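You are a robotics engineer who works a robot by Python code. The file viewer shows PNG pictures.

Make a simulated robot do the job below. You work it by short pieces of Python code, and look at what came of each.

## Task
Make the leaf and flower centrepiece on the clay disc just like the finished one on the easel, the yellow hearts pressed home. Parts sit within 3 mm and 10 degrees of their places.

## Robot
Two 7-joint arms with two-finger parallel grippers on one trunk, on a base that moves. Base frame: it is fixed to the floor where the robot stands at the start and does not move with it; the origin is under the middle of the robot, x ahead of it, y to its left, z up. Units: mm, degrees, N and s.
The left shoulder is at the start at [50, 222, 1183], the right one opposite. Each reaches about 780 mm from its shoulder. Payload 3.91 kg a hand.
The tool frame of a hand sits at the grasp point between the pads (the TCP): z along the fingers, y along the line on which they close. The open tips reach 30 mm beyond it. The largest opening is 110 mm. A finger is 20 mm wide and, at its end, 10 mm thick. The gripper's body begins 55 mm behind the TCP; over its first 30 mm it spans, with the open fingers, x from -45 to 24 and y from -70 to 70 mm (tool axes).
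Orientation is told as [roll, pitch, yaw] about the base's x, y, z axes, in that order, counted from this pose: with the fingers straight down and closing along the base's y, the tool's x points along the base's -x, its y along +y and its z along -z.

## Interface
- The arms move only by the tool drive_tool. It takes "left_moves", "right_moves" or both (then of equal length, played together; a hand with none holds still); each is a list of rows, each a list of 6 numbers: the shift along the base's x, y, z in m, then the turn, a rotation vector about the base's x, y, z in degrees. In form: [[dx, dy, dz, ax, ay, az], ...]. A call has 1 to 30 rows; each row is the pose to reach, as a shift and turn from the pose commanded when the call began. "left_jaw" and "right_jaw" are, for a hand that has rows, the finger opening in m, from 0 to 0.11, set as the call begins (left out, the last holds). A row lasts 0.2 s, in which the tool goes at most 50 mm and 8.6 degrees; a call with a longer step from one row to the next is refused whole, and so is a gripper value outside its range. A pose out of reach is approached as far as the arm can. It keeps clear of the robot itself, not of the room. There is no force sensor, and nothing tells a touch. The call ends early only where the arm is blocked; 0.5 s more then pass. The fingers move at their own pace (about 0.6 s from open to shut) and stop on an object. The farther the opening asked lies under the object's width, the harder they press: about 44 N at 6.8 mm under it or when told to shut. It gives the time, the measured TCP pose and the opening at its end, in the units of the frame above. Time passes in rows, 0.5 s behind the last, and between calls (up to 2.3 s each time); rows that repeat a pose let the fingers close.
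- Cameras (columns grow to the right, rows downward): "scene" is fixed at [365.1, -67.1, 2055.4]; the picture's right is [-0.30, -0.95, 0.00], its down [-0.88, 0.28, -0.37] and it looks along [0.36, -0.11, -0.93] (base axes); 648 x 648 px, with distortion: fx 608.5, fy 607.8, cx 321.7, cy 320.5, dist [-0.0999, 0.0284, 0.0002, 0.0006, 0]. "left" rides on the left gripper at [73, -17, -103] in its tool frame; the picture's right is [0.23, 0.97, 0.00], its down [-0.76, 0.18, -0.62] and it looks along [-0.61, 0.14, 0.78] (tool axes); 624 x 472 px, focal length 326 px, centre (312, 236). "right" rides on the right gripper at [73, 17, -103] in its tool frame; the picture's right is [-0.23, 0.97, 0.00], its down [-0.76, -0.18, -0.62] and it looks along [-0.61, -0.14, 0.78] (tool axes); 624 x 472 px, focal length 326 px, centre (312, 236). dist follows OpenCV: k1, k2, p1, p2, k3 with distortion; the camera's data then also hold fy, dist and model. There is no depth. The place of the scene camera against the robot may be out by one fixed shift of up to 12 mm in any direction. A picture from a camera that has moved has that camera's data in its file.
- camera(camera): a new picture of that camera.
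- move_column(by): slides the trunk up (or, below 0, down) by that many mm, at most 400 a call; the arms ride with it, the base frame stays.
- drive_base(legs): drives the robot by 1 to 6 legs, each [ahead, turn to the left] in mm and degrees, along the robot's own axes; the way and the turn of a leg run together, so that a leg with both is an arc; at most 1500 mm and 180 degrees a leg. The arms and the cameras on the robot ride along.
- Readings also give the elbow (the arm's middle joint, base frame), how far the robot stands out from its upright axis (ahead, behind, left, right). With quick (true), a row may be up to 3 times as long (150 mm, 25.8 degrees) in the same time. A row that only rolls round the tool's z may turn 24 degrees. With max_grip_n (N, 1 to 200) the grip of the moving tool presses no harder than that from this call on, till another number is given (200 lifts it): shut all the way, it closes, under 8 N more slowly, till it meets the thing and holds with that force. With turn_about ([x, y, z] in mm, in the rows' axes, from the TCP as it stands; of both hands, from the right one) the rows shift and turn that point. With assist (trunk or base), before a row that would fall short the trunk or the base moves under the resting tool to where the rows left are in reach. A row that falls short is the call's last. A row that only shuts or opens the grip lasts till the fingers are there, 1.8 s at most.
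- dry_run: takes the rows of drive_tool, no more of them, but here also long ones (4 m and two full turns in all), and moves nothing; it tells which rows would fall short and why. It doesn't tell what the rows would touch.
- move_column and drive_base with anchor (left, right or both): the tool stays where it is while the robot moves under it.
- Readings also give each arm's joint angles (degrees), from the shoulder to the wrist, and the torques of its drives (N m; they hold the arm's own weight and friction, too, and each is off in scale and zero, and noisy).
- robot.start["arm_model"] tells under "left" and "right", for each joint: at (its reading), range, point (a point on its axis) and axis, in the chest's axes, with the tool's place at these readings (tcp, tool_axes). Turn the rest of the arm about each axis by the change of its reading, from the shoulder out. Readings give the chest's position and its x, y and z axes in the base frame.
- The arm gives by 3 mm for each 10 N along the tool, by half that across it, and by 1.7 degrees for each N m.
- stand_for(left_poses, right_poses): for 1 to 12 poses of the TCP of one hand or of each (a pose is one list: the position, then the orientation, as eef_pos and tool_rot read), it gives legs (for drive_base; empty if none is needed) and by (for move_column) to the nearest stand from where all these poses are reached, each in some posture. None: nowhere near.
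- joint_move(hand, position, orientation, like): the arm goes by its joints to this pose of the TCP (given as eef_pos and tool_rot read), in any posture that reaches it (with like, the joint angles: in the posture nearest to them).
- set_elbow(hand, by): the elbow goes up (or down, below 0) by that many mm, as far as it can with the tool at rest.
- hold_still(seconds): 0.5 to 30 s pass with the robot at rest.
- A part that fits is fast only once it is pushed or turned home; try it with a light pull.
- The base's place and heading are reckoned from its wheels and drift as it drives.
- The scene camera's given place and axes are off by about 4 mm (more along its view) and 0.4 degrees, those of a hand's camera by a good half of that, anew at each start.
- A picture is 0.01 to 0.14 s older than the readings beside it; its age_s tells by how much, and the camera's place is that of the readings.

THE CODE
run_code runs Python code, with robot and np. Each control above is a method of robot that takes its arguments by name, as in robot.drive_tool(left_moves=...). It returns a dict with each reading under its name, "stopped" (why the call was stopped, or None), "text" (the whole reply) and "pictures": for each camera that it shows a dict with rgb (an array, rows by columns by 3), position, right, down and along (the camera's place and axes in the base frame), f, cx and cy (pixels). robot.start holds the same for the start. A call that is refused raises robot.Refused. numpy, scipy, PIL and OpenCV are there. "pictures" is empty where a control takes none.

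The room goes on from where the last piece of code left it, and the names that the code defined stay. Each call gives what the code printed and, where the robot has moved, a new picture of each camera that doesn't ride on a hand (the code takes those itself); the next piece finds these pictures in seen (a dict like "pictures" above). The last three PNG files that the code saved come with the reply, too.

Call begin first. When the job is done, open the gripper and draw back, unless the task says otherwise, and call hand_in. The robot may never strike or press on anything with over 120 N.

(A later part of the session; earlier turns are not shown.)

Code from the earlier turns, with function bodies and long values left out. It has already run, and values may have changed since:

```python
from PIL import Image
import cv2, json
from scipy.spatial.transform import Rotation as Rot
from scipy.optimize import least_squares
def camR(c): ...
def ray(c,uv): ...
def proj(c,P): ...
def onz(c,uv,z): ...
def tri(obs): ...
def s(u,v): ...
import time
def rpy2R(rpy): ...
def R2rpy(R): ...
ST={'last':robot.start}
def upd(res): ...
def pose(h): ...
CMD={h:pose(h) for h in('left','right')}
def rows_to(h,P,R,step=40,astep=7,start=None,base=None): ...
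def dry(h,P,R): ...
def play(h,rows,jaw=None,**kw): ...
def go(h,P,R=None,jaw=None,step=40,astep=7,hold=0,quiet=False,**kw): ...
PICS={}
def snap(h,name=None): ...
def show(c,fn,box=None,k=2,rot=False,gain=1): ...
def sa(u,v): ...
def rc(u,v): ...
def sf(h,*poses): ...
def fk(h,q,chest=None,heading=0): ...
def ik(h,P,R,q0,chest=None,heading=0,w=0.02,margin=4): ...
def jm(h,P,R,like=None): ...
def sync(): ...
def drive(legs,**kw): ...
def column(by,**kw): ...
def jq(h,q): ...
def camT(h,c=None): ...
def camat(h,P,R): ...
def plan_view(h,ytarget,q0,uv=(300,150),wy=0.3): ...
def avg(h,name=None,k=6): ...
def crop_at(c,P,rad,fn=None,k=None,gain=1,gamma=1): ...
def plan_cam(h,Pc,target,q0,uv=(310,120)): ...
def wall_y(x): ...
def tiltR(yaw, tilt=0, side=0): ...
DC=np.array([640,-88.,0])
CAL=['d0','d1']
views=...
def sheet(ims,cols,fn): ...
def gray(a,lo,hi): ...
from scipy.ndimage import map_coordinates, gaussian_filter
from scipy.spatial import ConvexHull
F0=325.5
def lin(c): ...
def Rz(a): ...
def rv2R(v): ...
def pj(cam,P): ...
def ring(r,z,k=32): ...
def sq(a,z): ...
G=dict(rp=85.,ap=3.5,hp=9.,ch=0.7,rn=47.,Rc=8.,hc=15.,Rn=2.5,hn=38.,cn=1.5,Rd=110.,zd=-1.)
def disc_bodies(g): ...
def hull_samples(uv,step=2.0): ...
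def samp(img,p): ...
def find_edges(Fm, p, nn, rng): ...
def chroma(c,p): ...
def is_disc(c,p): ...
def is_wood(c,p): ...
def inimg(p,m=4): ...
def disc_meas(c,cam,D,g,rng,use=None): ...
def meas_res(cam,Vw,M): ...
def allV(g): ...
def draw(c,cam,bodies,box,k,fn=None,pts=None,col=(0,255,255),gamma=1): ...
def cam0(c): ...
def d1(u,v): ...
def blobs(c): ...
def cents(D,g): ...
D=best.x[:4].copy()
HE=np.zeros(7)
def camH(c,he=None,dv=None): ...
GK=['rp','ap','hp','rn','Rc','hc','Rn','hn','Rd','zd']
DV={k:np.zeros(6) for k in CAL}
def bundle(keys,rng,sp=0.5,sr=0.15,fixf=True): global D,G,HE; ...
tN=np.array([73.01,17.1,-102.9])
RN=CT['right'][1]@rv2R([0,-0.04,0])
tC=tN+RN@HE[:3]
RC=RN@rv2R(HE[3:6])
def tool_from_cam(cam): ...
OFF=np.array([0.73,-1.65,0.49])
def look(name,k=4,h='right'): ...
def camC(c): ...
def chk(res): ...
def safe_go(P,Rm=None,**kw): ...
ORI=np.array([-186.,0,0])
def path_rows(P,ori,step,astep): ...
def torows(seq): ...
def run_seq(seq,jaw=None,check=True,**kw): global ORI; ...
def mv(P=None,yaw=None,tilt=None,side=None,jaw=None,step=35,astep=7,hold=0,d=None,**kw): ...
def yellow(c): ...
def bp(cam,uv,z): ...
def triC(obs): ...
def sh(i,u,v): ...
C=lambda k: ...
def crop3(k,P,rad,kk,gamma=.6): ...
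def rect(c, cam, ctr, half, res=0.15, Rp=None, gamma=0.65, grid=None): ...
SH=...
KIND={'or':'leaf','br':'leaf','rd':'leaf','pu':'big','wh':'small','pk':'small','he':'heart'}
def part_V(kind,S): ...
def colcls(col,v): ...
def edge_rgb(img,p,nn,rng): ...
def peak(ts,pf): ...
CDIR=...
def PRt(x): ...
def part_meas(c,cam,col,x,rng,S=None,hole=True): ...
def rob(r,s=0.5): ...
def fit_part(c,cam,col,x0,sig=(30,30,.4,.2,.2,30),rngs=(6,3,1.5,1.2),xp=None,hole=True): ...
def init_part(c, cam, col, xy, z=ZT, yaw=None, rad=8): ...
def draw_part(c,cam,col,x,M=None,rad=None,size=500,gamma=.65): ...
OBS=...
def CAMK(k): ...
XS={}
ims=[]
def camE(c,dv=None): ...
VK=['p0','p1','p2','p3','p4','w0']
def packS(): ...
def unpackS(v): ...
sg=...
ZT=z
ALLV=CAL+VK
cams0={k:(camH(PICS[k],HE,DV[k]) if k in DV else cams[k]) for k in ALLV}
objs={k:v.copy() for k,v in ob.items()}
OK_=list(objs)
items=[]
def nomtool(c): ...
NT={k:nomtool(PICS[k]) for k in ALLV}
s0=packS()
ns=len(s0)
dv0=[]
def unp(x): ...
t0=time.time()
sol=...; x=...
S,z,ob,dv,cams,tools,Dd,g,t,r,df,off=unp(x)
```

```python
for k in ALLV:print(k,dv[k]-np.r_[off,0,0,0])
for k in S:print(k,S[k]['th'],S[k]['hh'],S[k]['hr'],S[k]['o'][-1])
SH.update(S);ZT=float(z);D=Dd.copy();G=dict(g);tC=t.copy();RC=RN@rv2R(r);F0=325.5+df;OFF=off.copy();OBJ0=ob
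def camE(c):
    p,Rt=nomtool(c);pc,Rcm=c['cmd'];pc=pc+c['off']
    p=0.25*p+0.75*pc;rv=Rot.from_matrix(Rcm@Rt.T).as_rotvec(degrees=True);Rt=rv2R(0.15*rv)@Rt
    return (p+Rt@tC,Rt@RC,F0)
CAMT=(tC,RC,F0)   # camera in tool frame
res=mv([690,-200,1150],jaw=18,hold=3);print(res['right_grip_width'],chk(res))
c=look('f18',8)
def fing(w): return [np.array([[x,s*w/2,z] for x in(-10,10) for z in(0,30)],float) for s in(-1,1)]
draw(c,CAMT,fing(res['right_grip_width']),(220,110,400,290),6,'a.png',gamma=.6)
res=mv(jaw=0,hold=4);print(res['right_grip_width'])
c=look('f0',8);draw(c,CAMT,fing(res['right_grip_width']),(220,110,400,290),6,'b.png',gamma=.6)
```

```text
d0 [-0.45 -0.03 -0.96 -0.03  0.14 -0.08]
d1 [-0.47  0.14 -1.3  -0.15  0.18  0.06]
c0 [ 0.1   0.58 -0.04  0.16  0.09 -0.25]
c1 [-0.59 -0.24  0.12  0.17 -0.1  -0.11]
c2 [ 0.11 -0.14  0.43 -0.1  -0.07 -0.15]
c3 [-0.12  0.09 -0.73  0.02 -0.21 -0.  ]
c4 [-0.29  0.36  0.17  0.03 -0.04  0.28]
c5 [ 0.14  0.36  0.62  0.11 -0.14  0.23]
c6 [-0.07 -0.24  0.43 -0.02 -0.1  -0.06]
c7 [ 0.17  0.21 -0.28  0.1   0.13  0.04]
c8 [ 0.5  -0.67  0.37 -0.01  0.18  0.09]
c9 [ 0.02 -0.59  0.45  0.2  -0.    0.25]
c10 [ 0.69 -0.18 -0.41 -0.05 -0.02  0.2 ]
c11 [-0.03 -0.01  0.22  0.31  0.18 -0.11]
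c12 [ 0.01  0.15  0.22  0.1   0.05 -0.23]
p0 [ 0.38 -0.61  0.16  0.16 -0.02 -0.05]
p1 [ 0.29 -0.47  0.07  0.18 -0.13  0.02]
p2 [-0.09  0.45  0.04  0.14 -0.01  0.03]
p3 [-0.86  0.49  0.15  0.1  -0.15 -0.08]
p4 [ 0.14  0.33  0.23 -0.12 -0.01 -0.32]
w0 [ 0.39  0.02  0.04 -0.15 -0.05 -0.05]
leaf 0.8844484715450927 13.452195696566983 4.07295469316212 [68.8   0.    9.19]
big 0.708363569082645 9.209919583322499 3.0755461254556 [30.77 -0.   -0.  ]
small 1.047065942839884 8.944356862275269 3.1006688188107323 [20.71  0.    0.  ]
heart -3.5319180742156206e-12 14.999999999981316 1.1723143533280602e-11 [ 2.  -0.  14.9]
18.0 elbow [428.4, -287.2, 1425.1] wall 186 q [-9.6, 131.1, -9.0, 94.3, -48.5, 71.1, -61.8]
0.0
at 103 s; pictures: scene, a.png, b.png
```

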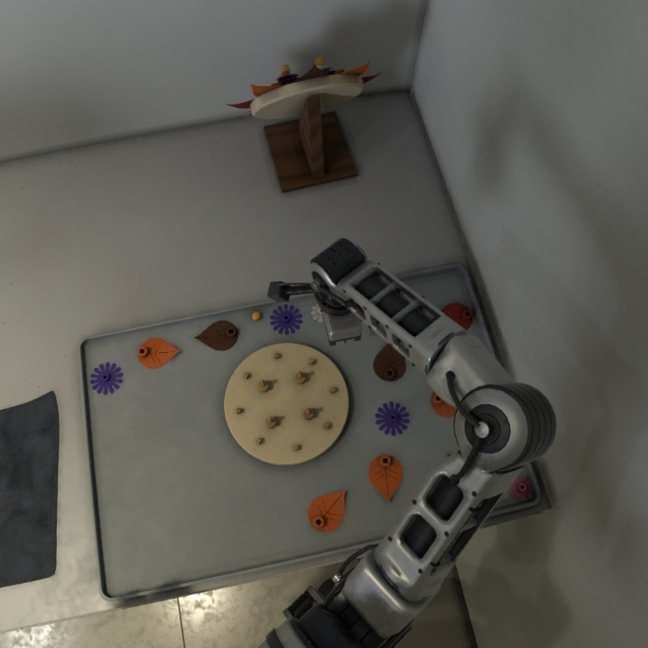

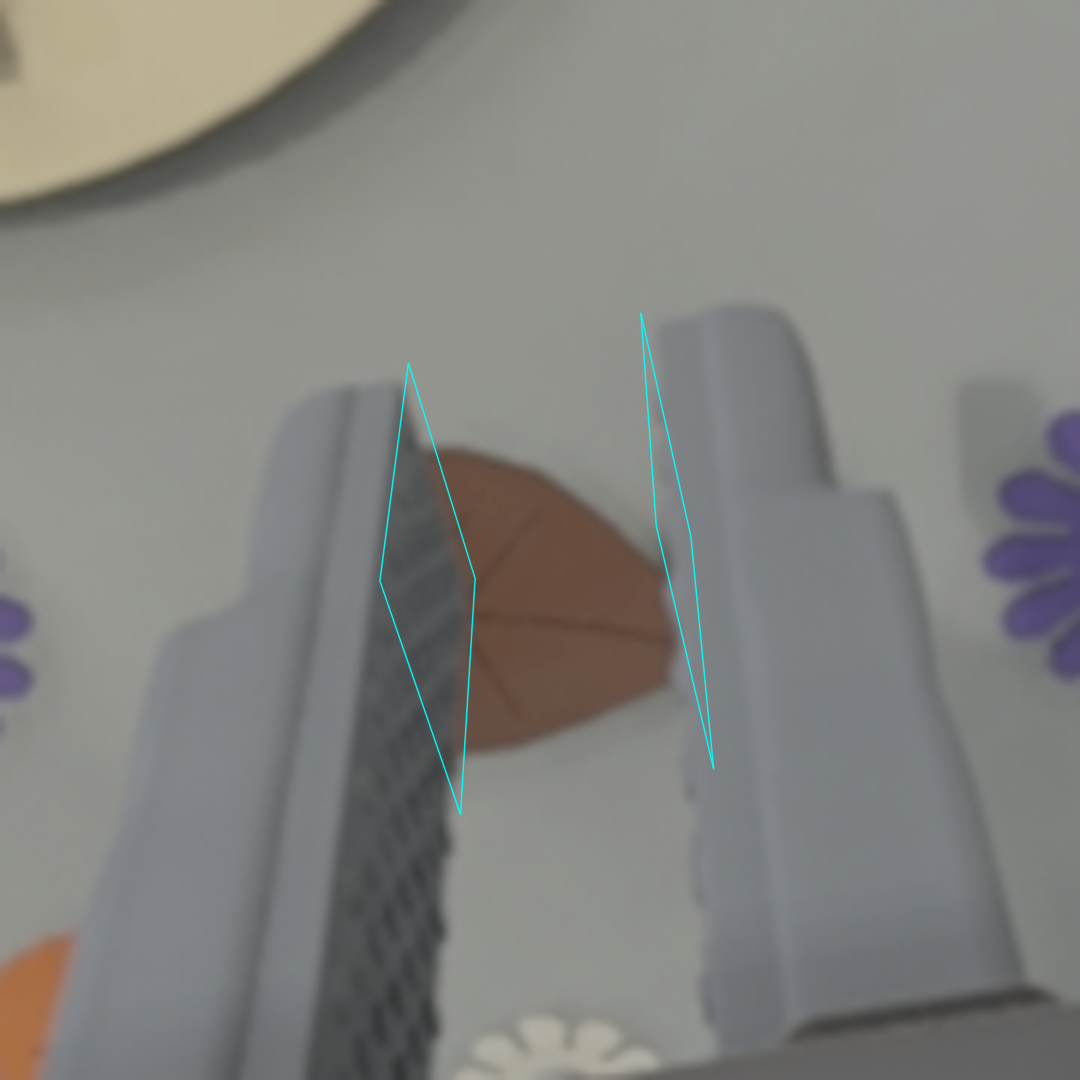

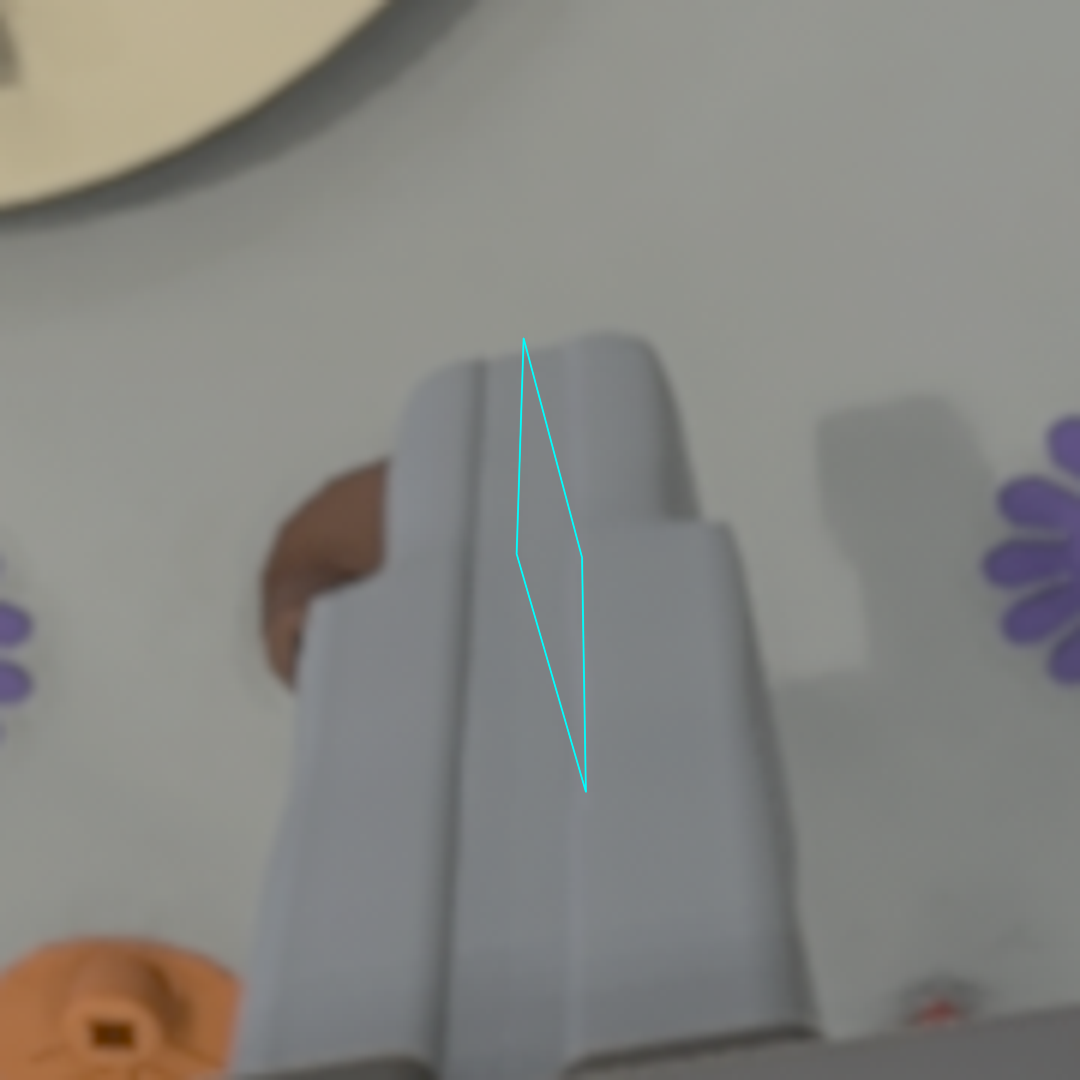

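```python
def f(x):
    xf,xb,zt,dl,y0=x;o=[]
    for w,sgn,xx,uv in[(110,-1,xf,(385/2-.25,388/2-.25)),(110,-1,xb,(419/2-.25,450/2-.25)),(110,1,xf,(871/2-.25,286/2-.25)),(110,1,xb,(871/2-.25,362/2-.25)),(18,-1,xf,(220+402/6-.5,110+382/6-.5)),(18,1,xf,(220+658/6-.5,110+324/6-.5)),(18,-1,xb,(220+467/6-.5,110+590/6-.5))]:
        o.append(pj(CAMT,np.array([xx,y0+sgn*(w/2+dl),zt]))-uv)
    return np.concatenate(o)
so=least_squares(f,[10,-10,30,0,0]);print(so.x,so.fun)
TIP=30.
def Rw(): return CMD['right'][1]
def tcp_for(pt,ori,tool_pt=None):
    # commanded TCP that puts tool point tool_pt at the world point pt
    tp=np.array([0,0,TIP]) if tool_pt is None else np.array(tool_pt,float)
    return np.array(pt,float)-tiltR(*ori)@tp-OFF
def grip_tcp(xy,zlow,ori):
    # lowest fingertip corner at zlow; the pads' centre line crosses the part's axis 4 mm higher up
    R=tiltR(*ori);tl=np.radians(abs(ori[1]));ztip=zlow+10*np.sin(tl)
    a=R[:,2];pt=np.r_[xy[:2],ztip]+np.r_[a[:2],0]*3
    return tcp_for(pt,ori)
POS={'brB':(623.8,-282.6,-23.5),'orB':(481.2,-223.5,165.5),'orC':(554.6,-347.9,-112.9),'brA':(785,-34,81.3),'orA':(420.3,-86.4,-58.1),
     'puC':(754,-313.7,16),'puD':(547.9,-261.7,10),'puB':(782.7,-138.2,11),'whA':(775.7,-205.4,5.5),'whB':(621.4,-403.1,10),'heB':(772.9,-249.5,0),'heA':(801.5,-88.5,0)}
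def locate(name,fn=None,rad=6,tag=None):
    col=name[:2];c=look(tag or 'loc',4);cam=camE(c);p=POS[name]
    x=init_part(c,cam,col,np.array(p[:2],float),z=ZT,yaw=p[2],rad=rad)
    x,inf=fit_part(c,cam,col,x,rngs=(3,1.5,1.2));POS[name]=(x[0],x[1],x[5])
    print(name,'at',x,inf['n'],'mad %.2f'%inf['mad'])
    im=draw_part(c,cam,col,x,inf['M'])
    if fn: im.save(fn)
    return x,inf,im
ori=[-23.5,0,0]
res=mv(tcp_for([623.8,-282.6,1120],ori),*ori,jaw=60);print(chk(res))
res=mv(tcp_for([623.8,-282.6,1030],ori),*ori);print(chk(res))
x,inf,im=locate('brB','a.png');show(PICS['loc'],'b.png')
```

```text
[ 9.34 -9.68 28.14  0.81  0.13] [ 0.38 -0.28  0.23  0.21  0.16 -0.99  0.11 -0.13 -0.23  0.36 -0.34  0.96 -0.29 -0.06]
elbow [347.1, -364.2, 1375.1] wall 101 q [26.6, 122.0, -33.8, 103.7, -62.8, 80.7, -136.8]
elbow [366.3, -364.2, 1353.8] wall 103 q [23.6, 117.0, -43.8, 107.3, -69.9, 67.3, -133.8]
brB at [ 622.9  -282.21  997.07   -0.08   -0.05  -23.84] (128, 49) mad 0.10
at 107 s; pictures: scene, a.png, b.png
```

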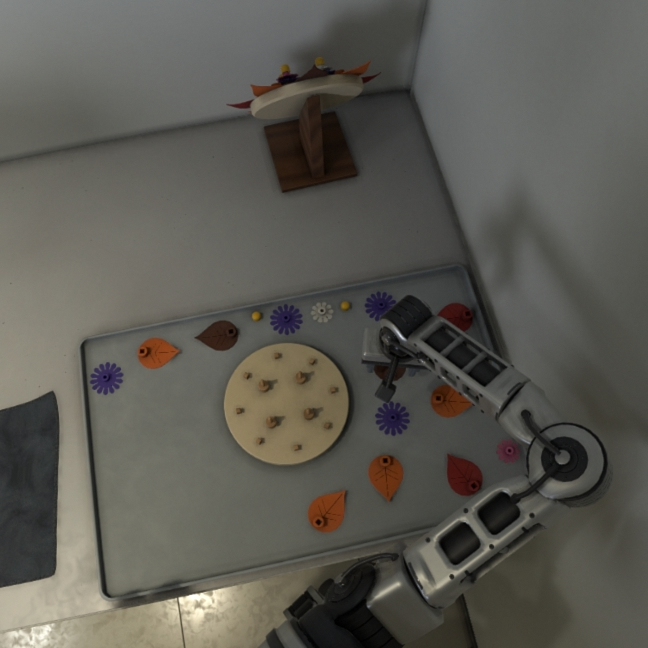

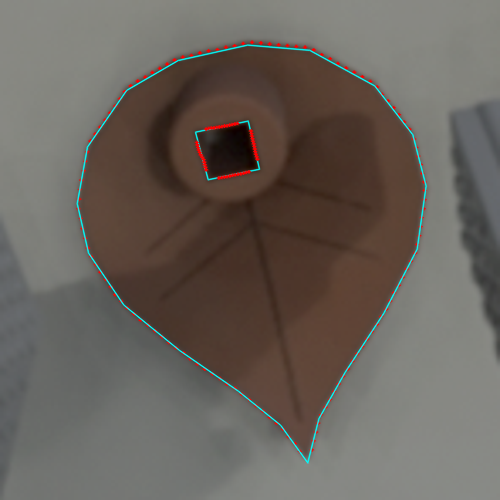

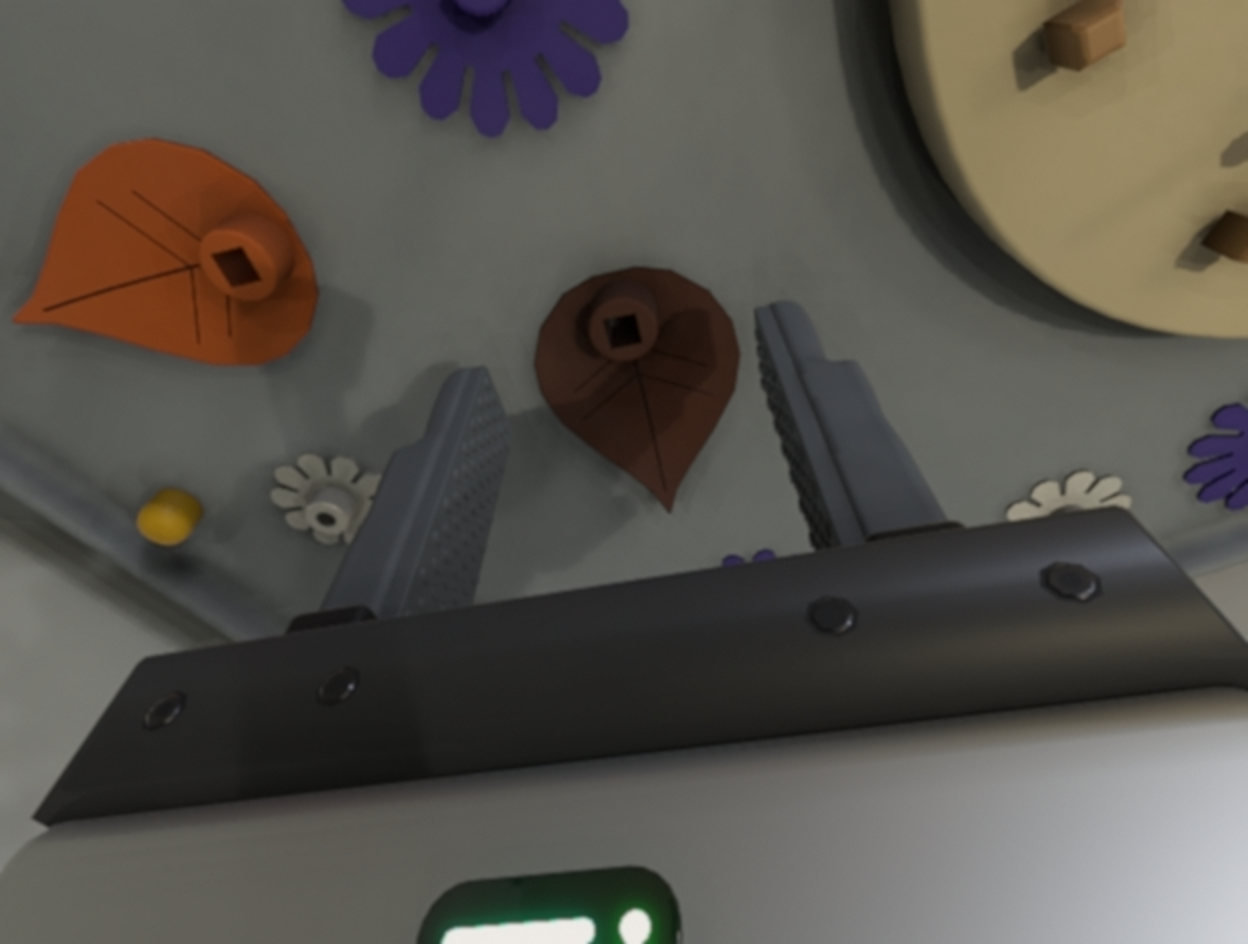

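```python
TIP=29.
def wall_d(res=None):
    e=(res or ST['last'])['right_elbow'];return e[1]-wall_y(e[0])
def elbow_up(th=125,by=60):
    if wall_d()<th:
        res=upd(robot.set_elbow(hand='right',by=by));print('raised',chk(res))
def in_hand(c,col,xt0,sig=(3,3,.7,1.5,1.5,4),rngs=(4,2,1.2,1.2),xp=None):
    # fit in a 'level' frame tied to the tool: axes = world axes at yaw 0 with the present tilt
    Rl=tiltR(0,*c['tilt']);cam=(Rl@tC,Rl@RC,F0)
    x,inf=fit_part(c,cam,col,xt0,sig=sig,rngs=rngs,xp=xp);return x,inf,cam
_look=look
def look(name,k=4):
    c=_look(name,k);c['tilt']=ORI[1:].copy();c['yaw']=ORI[0];return c
def to_level(x):
    # world part pose -> pose in the level tool frame, by the commanded pose
    p=Rz(-ORI[0])@(np.array(x[:3])-CMD['right'][0]-OFF);return np.r_[p,0,0,x[5]-ORI[0]]
elbow_up()
ori=[x[5],0,0]
res=mv(grip_tcp(x,x[2]+18,ori),*ori,jaw=30,step=15)
res=mv(grip_tcp(x,x[2]+2.2,ori),step=6)
c=look('g0');h0,inf,cam=in_hand(c,'br',to_level(x),sig=(3,3,.5,.2,.2,3));print(to_level(x),h0,inf['n'],inf['mad'])
i0=draw_part(c,cam,'br',h0,inf['M'],size=700)
res=mv(jaw=0,hold=5,max_grip_n=20);print(res['right_grip_width'])
c=look('g1');h1,inf,cam=in_hand(c,'br',h0);print(h1,inf['n'],inf['mad'])
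i1=draw_part(c,cam,'br',h1,inf['M'],size=700)
sheet([i0,i1],2,'a.png')
```

```text
raised elbow [387.7, -327.1, 1409.0] wall 142 q [5.9, 127.8, -39.7, 107.3, -55.7, 54.2, -141.5]
[  0.   -0.  -31.2   0.    0.    0. ] [ -0.64   0.11 -30.56  -0.07   0.04  -0.12] (63, 56) 0.16387765851320435
16.5
[ -0.47   0.12 -30.39  -0.34   0.05  -0.59] (55, 44) 0.1628489846985524
at 112 s; pictures: scene, a.png
```

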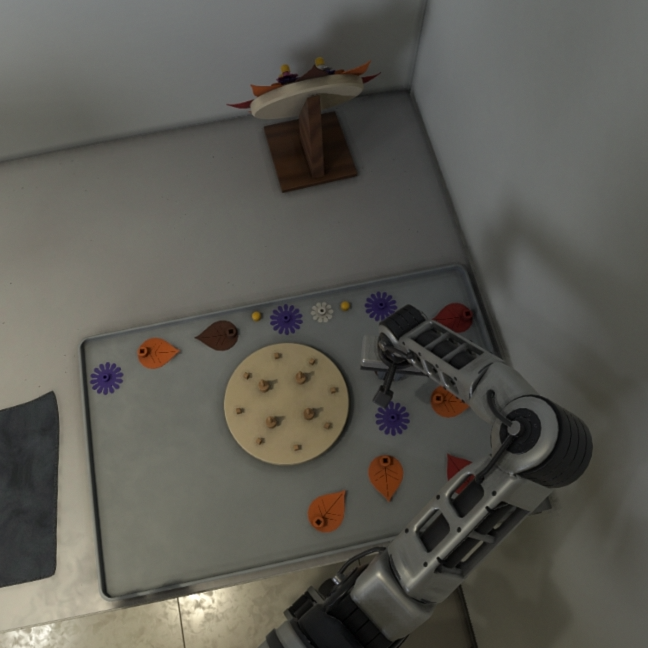

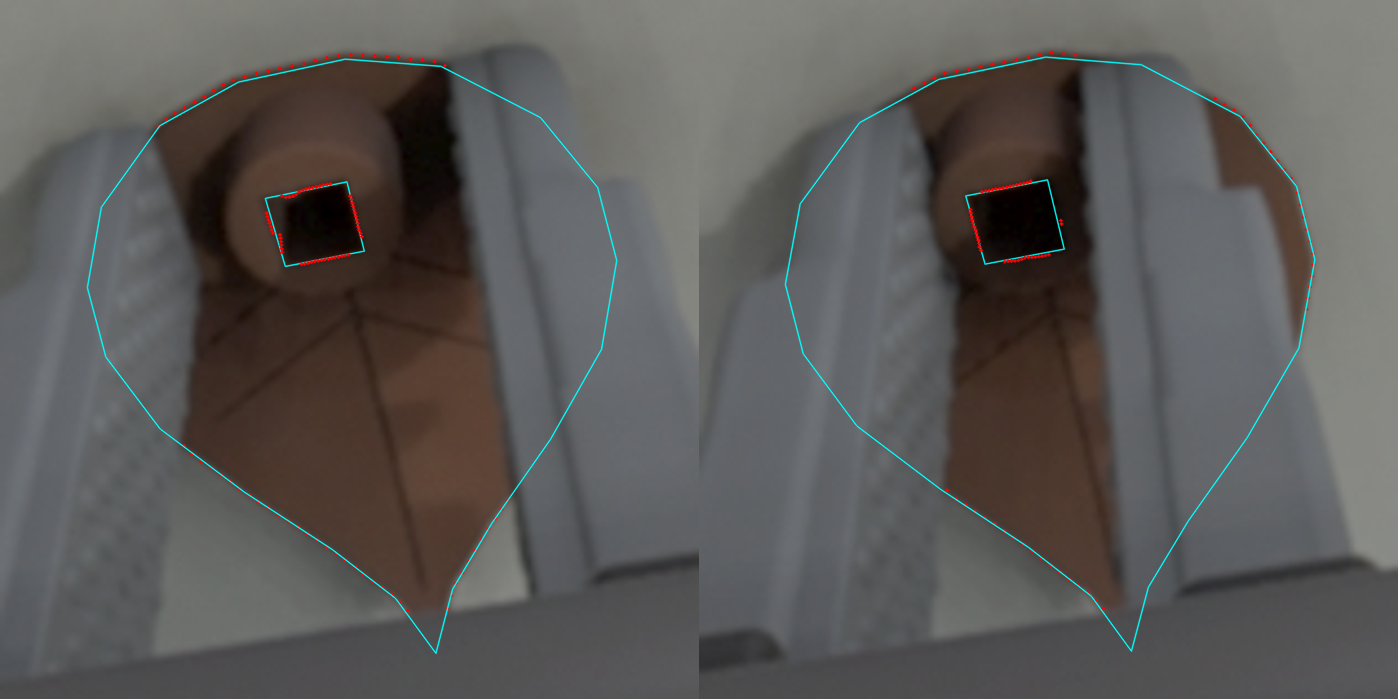

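```python
DONE={}   # ('peg',k) or ('pin',j) -> list of parts
def use_default(ty,k):
    if ty=='peg': return ('peg',k) not in DONE
    if ty=='col': return ('pin',k) not in DONE
    if ty=='pin': return ('pin',k) not in DONE
    return True
def fit_disc(c,cam,D0,use=use_default,rngs=(4,2,1.3),sig=(5,5,.5,.08,.08,1.5)):
    x=np.r_[D0[:3],0,0,D0[3]];xp=x.copy();V=allV(G);sig=np.array(sig,float)
    for rng in rngs:
        t0,Rp=PRt(x);Rt=rv2R([x[3],x[4],0]);camd=(t0+Rt.T@(cam[0]-t0),Rt.T@cam[1],cam[2])
        M=disc_meas(c,camd,np.r_[x[:3],x[5]],G,rng,use)
        def f(x):
            t0,Rp=PRt(x);return np.r_[rob(meas_res(cam,V@Rp.T+t0,M),max(.5,rng/4))/1.2,(x-xp)/sig]
        s=least_squares(f,x,max_nfev=15);x=s.x
    t0,Rp=PRt(x);r=meas_res(cam,V@Rp.T+t0,M)
    return x,dict(M=M,n=len(M),nb=len(set(M[:,7])),mad=float(np.median(abs(r))),sd=np.sqrt(np.diag(np.linalg.inv(s.jac.T@s.jac))))
def seat(xd,tg,z=0):
    t0,Rp=PRt(xd)
    if tg[0]=='peg': return t0+Rp@Rz(45*tg[1])@[G['rp'],0,z],xd[5]+45*tg[1]
    return t0+Rp@Rz(45+90*tg[1])@[G['rn'],0,z],xd[5]+45+90*tg[1]
def wrap(a,p=360): return (a+p/2)%p-p/2
def hand_world(c,h):
    cam=camE(c);p,Rt=tool_from_cam(cam);A=Rt@tiltR(0,*c['tilt']).T
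    t0,Rp=PRt(h);Rw_=A@Rp;return p+A@t0,Rw_
def measure(col,h,tg,fn=None,tag='pl',hsig=(.6,.6,.3,.7,.7,1.5),k=5,rngs=(3,1.5,1.2)):
    c=look(tag,k);cam=camE(c);xd,di=fit_disc(c,cam,D)
    h2,hi,hc=in_hand(c,col,h,sig=hsig,rngs=rngs)
    P,Rp=hand_world(c,h2);S_,yw=seat(xd,tg);e=S_-P;ey=wrap(yw-np.degrees(np.arctan2(Rp[1,0],Rp[0,0])))
    print('disc',xd,'n',di['n'],di['nb'],'mad %.2f'%di['mad'],'sd',di['sd'][:3],'| hand',h2,hi['n'],'%.2f'%hi['mad'],'| err',e,'yaw %.2f'%ey,'tilt',np.degrees(Rp[:2,2]))
    if fn:
        t0,Rd=PRt(xd);i0=draw(c,cam,[b[2]@Rd.T+t0 for b in disc_bodies(G)],(62,0,562,330),2,pts=di['M'][:,5:7],gamma=.7)
        i1=draw_part(c,hc,col,h2,hi['M'],size=660)
        S2=Image.new('RGB',(1660,660));S2.paste(i0,(0,0));S2.paste(i1,(1000,0));S2.save(fn)
    return e,ey,h2,xd
def tcp_hold(pt,h,yaw):
    return np.array(pt,float)-Rz(yaw)@h[:3]-OFF
mv(d=[0,0,10],step=5);mv(d=[0,0,70],step=25)
c=look('g2');h,inf,cam=in_hand(c,'br',h1,sig=(1,1,.4,1,1,2));print(h,inf['n'],inf['mad'],inf['sd'])
tg=('peg',0);xd=np.r_[D[:3],0,0,D[3]];S_,yw=seat(xd,tg);yaw=ORI[0]+wrap(yw-h[5]-ORI[0])
res=mv(tcp_hold(S_+[0,0,62],h,yaw),yaw);print(chk(res))
res=mv(tcp_hold(S_+[0,0,18],h,yaw),yaw,step=15);print(chk(res))
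e,ey,h,xd=measure('br',h,tg,'a.png')
```

```text
[ -0.62   0.2  -30.13  -0.54   1.09  -0.95] (55, 37) 0.1671808954687407 [0.21 0.11 0.29 0.48 0.37 0.35]
elbow [487.4, -247.0, 1407.7] wall 233 q [-30.5, 133.6, 11.5, 93.9, -51.5, 65.8, -139.3]
elbow [502.5, -245.2, 1390.5] wall 236 q [-36.1, 132.8, 11.3, 95.1, -54.0, 59.6, -137.8]
disc [ 629.01  -92.7  1015.45   -0.06    0.01   -5.07] n 505 9 mad 0.29 sd [0.04 0.05 0.1 ] | hand [ -0.71   0.48 -30.04  -0.62   1.93  -2.09] (50, 47) 0.27 | err [  0.72   0.2  -18.38] yaw 0.96 tilt [2.16 0.61]
at 116 s; pictures: scene, a.png
```

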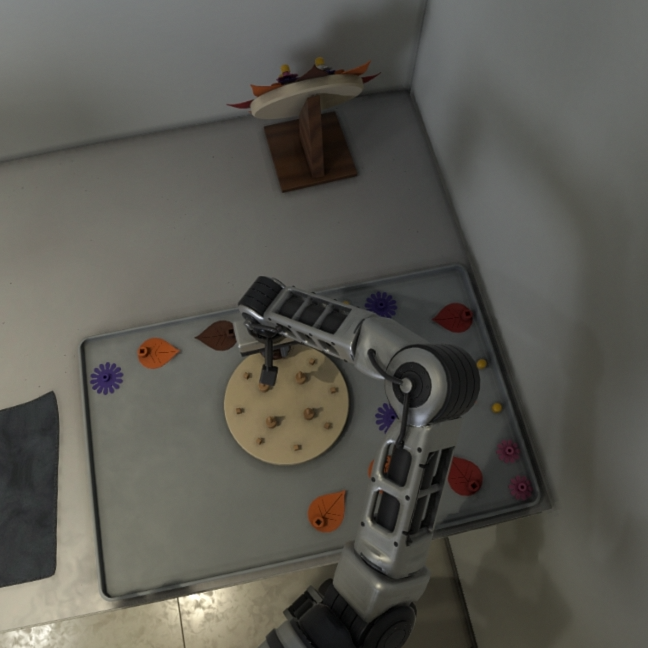

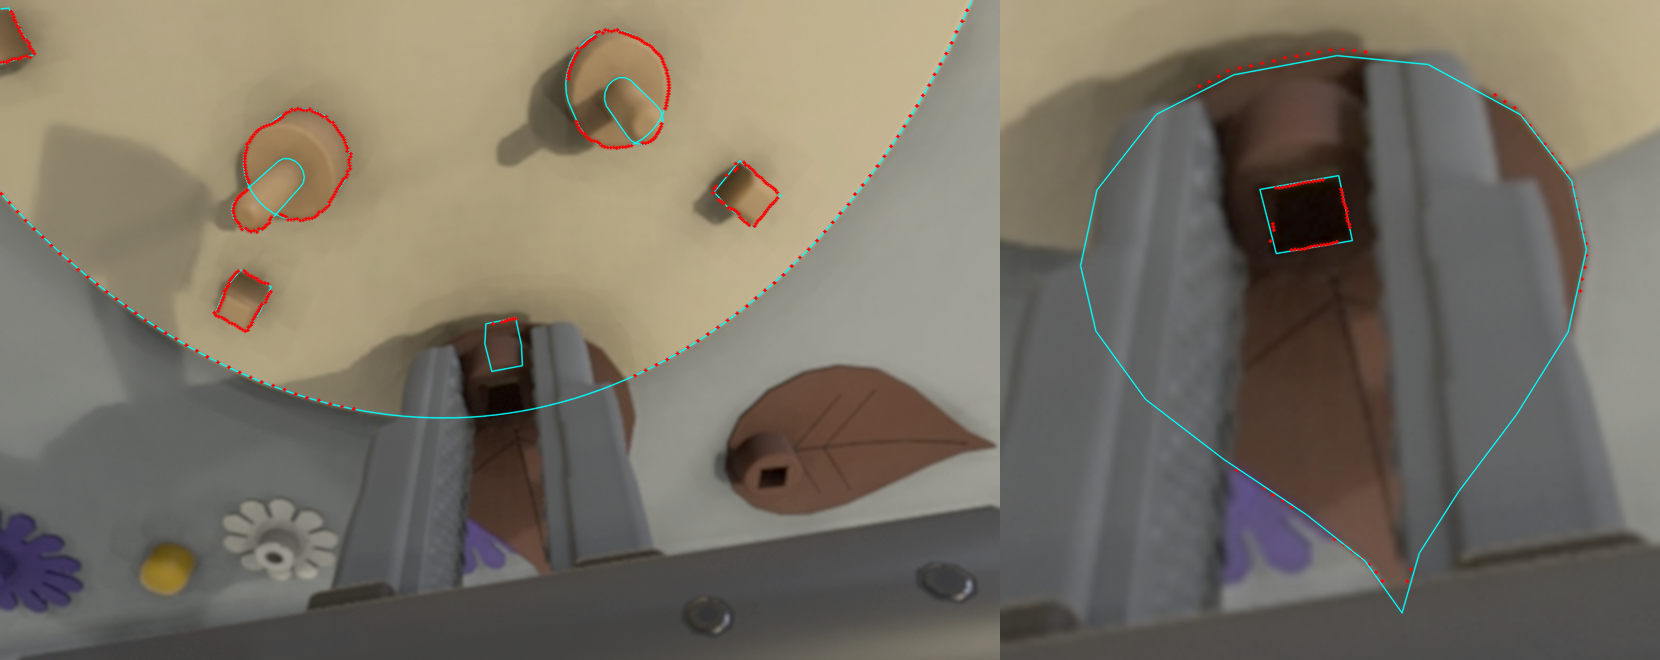

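```python
hc=(tiltR(0)@tC,tiltR(0)@RC,F0)
def overlay(c,col,h,box,k,gamma=.5,cam=None):
    cam=cam or (tiltR(0,*c['tilt'])@tC,tiltR(0,*c['tilt'])@RC,F0)
    kind=KIND[col];V,info=part_V(kind,SH[kind]);t0,Rp=PRt(h);uv=pj(cam,V@Rp.T+t0)
    im=np.array(draw(c,cam,[V@Rp.T+t0] if kind=='heart' else [V[2*info[1]:]@Rp.T+t0],box,k,gamma=gamma))
    if kind!='heart':
        f=lambda p:tuple(int(v) for v in np.round(((p-box[:2]+.5)*k-.5)*16))
        for a,b in info[0]:cv2.line(im,f(uv[a]),f(uv[b]),(0,255,255),1,cv2.LINE_AA,4)
    return Image.fromarray(im)
hh=np.array([-0.5,0.12,-30.5,0,0,-0.1])
sheet([overlay(PICS[k],'br',hh,(280,150,390,300),4.5) for k in('g1','g2','pl')]+[overlay(PICS[k],'br',hh,(290,160,340,228),9.9) for k in('g1','g2','pl')],3,'a.png')
```

```text
at 116 s; pictures: a.png
```

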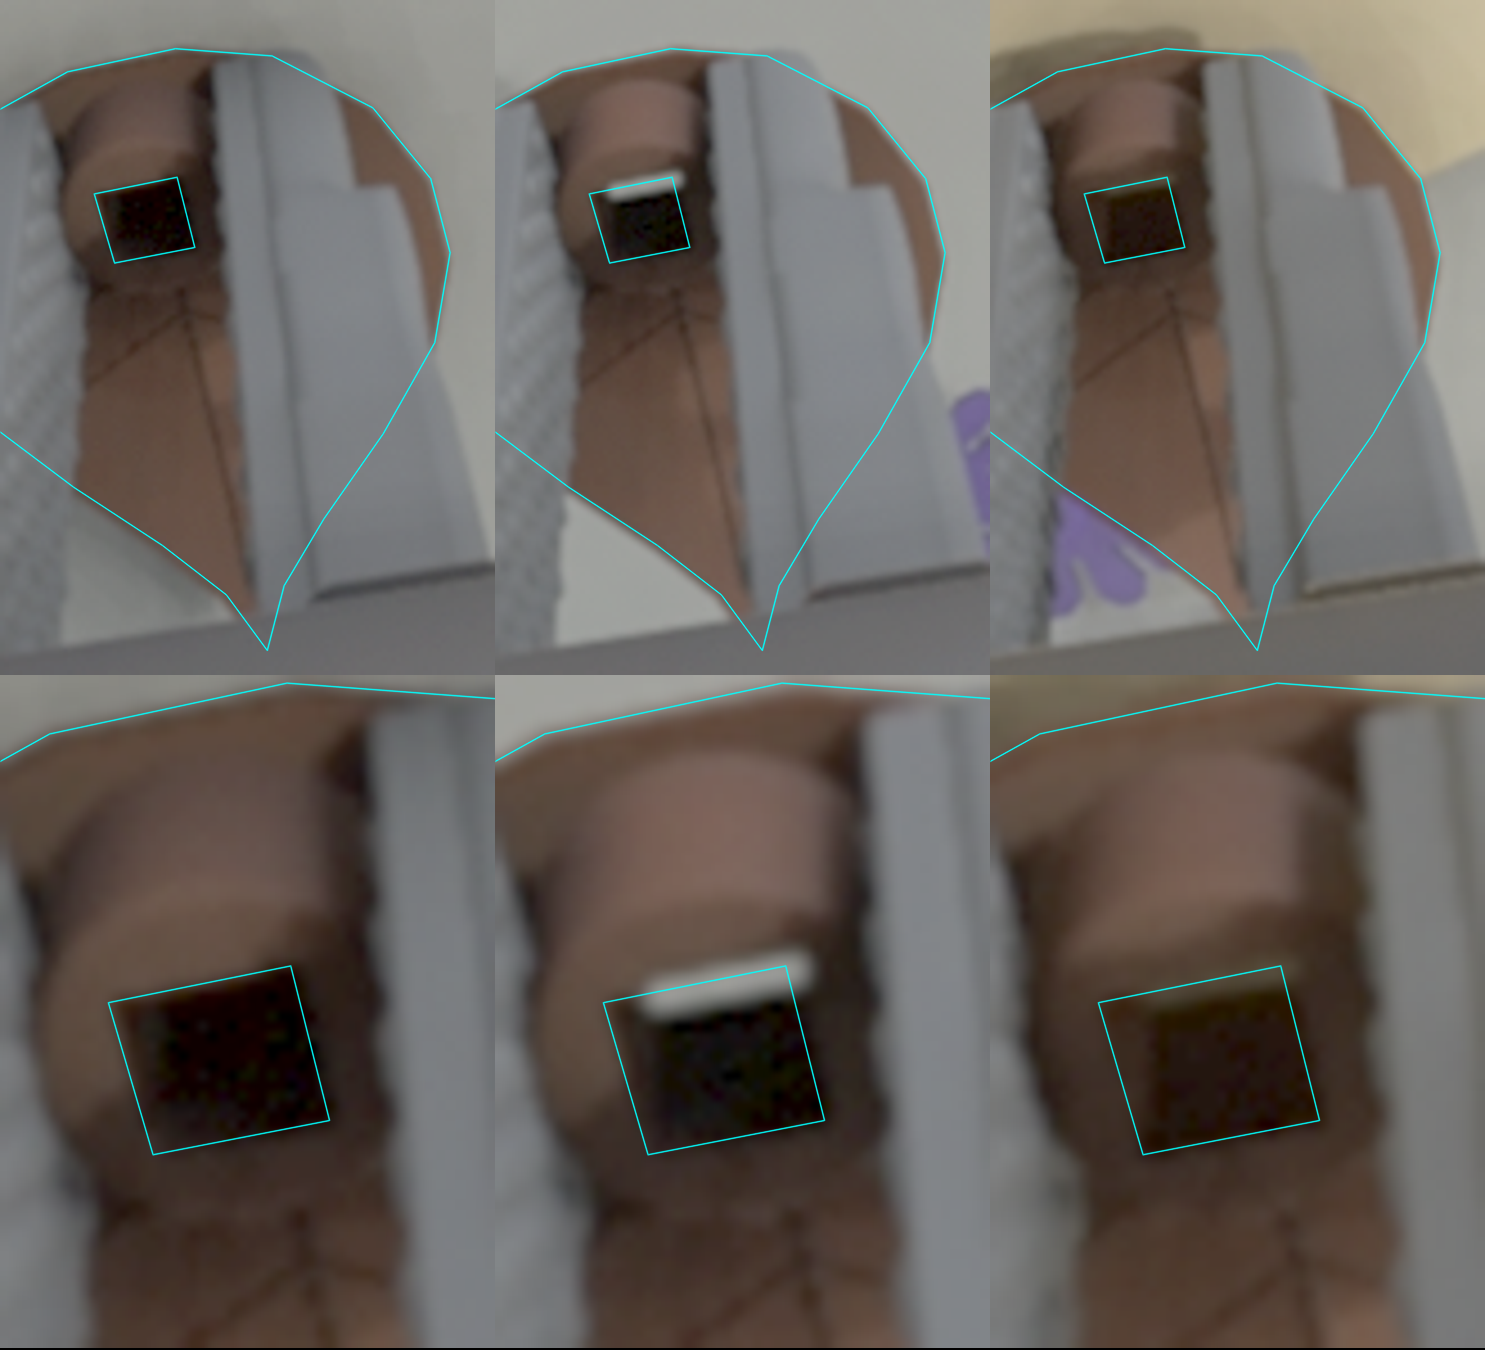

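```python
def measure(col,h,tg,fn=None,tag='pl',k=5,use=None,quiet=False):
    c=look(tag,k);cam=camE(c);xd,di=fit_disc(c,cam,D,use or use_default)
    h2,hi,hc=in_hand(c,col,h,sig=(1,1,.5,.3,.3,1),rngs=(3,1.5,1.2))
    P,Rp=hand_world(c,h);S_,yw=seat(xd,tg);e=S_-P;ey=wrap(yw-np.degrees(np.arctan2(Rp[1,0],Rp[0,0])))
    if not quiet: print('disc',xd[[0,1,2,5]],'n',di['n'],di['nb'],'mad %.2f'%di['mad'],'sd',di['sd'][:3],'| slip',h2-h,hi['n'],'| err',e,'yaw %.2f'%ey)
    if fn:
        t0,Rd=PRt(xd);i0=draw(c,cam,[b[2]@Rd.T+t0 for b in disc_bodies(G)],(62,0,562,330),2,pts=di['M'][:,5:7],gamma=.7)
        i1=overlay(c,col,h,(240,120,400,280),660/160,gamma=.6)
        S2=Image.new('RGB',(1660,660));S2.paste(i0,(0,0));S2.paste(i1,(1000,0));S2.save(fn)
    return e,ey,h2,xd
h=np.array([-0.45,0.12,-30.6,0,0,-0.2])
e,ey,h2,xd=measure('br',h,tg)
mv(d=[e[0],e[1],e[2]+14],yaw=ORI[0]+ey,step=3,hold=1)
e,ey,h2,xd=measure('br',h,tg)
mv(d=[e[0],e[1],0],yaw=ORI[0]+ey,hold=1)
e,ey,h2,xd=measure('br',h,tg,'a.png')
mv(d=[0,0,e[2]+8.5],step=1.5)
e,ey,h2,xd=measure('br',h,tg,'b.png')
```

```text
disc [ 629.    -92.72 1015.44   -5.06] n 511 9 mad 0.27 sd [0.04 0.05 0.1 ] | slip [ 0.61  0.39 -0.34 -0.18  0.45 -1.1 ] (47, 50) | err [  0.48   0.58 -17.82] yaw -0.93
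disc [ 628.41  -93.24 1015.45   -5.  ] n 525 9 mad 0.27 sd [0.04 0.05 0.1 ] | slip [ 0.51  0.39 -0.21 -0.25  0.35 -1.1 ] (47, 44) | err [ -0.24  -0.13 -14.02] yaw 0.26
disc [ 628.07  -93.28 1015.67   -5.  ] n 514 9 mad 0.27 sd [0.04 0.05 0.1 ] | slip [ 0.62  0.41 -0.37 -0.21  0.4  -1.15] (45, 49) | err [ -0.47  -0.06 -13.72] yaw 0.18
disc [ 628.85  -93.07 1015.23   -4.99] n 541 8 mad 0.25 sd [0.04 0.05 0.09] | slip [ 0.1   0.35 -0.12 -0.19  0.02 -1.15] (46, 51) | err [ 0.44 -0.1  -8.82] yaw 0.18
at 119 s; pictures: scene, a.png, b.png
```

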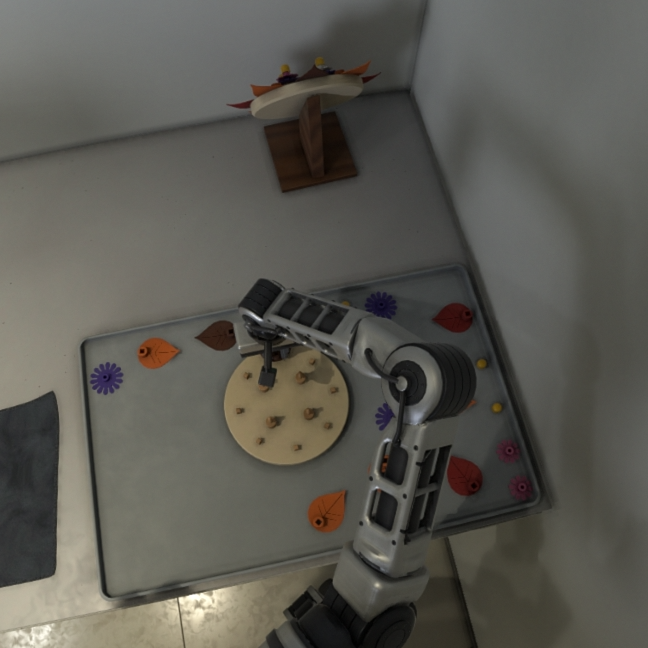

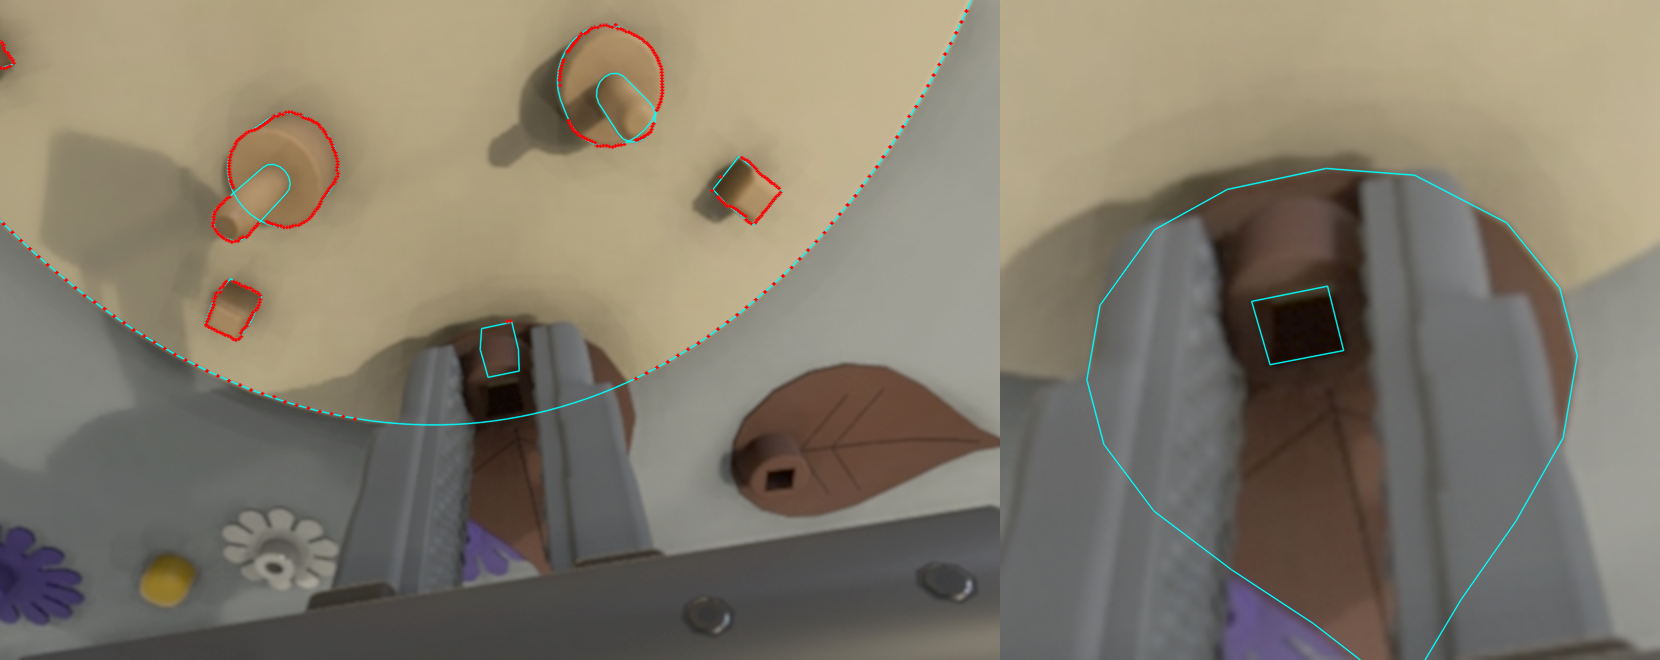

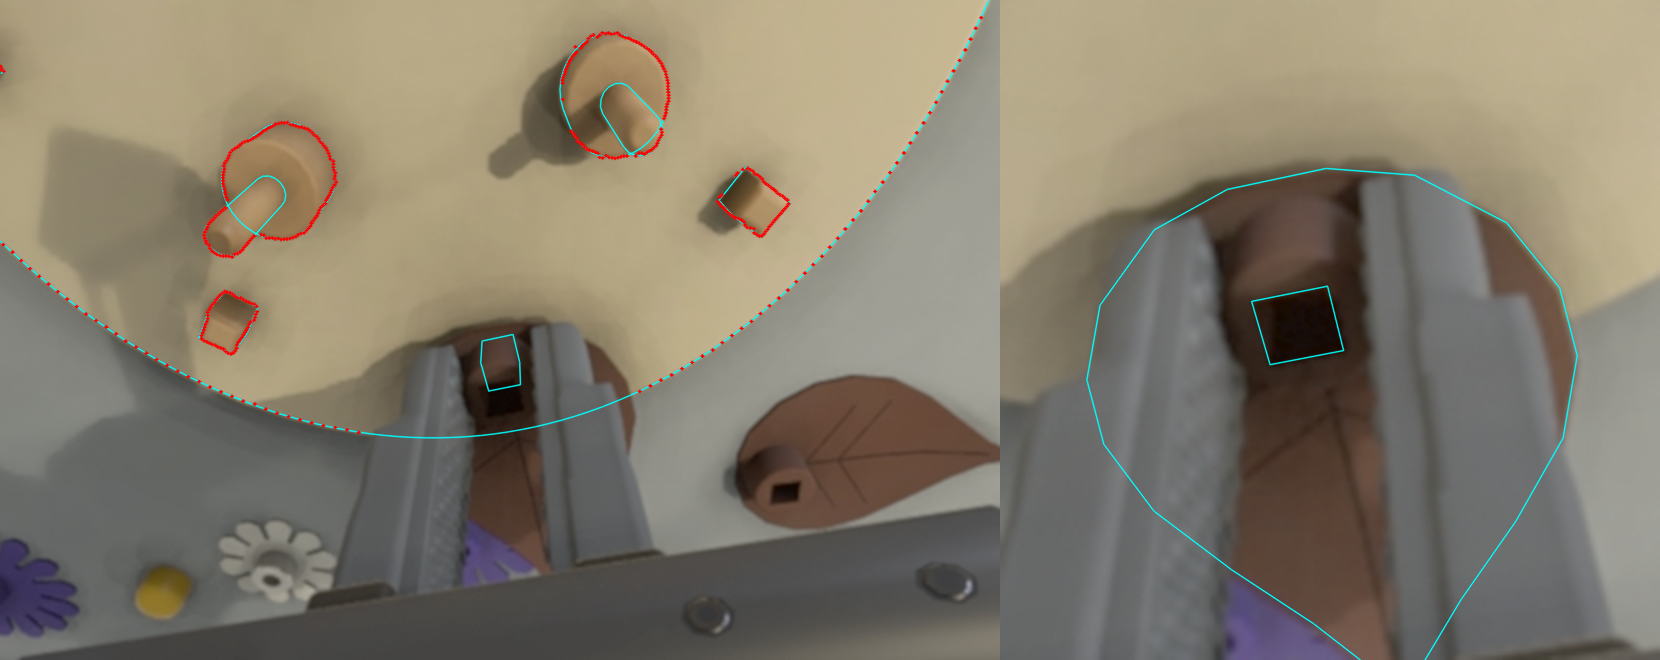

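```python
mv(d=[e[0]*.5,e[1]*.5,e[2]+4],step=1.5)
e,ey,h2,xd=measure('br',h,tg)
if abs(e[2]+4)<1 and abs(h2[2]-h[2])<1:
    mv(d=[e[0]*.5,e[1]*.5,e[2]+0.2],step=1.5)
    e,ey,h2,xd=measure('br',h,tg,'a.png')
```

```text
disc [ 629.    -93.09 1015.     -5.07] n 547 8 mad 0.25 sd [0.04 0.05 0.09] | slip [ 0.01  0.05  0.15 -0.14 -0.07 -0.42] (45, 50) | err [ 0.43 -0.02 -4.3 ] yaw 0.22
disc [ 629.12  -93.04 1014.29   -5.01] n 547 8 mad 0.29 sd [0.04 0.04 0.09] | slip [ 0.14  0.04  0.19 -0.09  0.13 -0.44] (42, 25) | err [ 0.42  0.08 -1.73] yaw 0.19
at 121 s; pictures: scene, a.png
```

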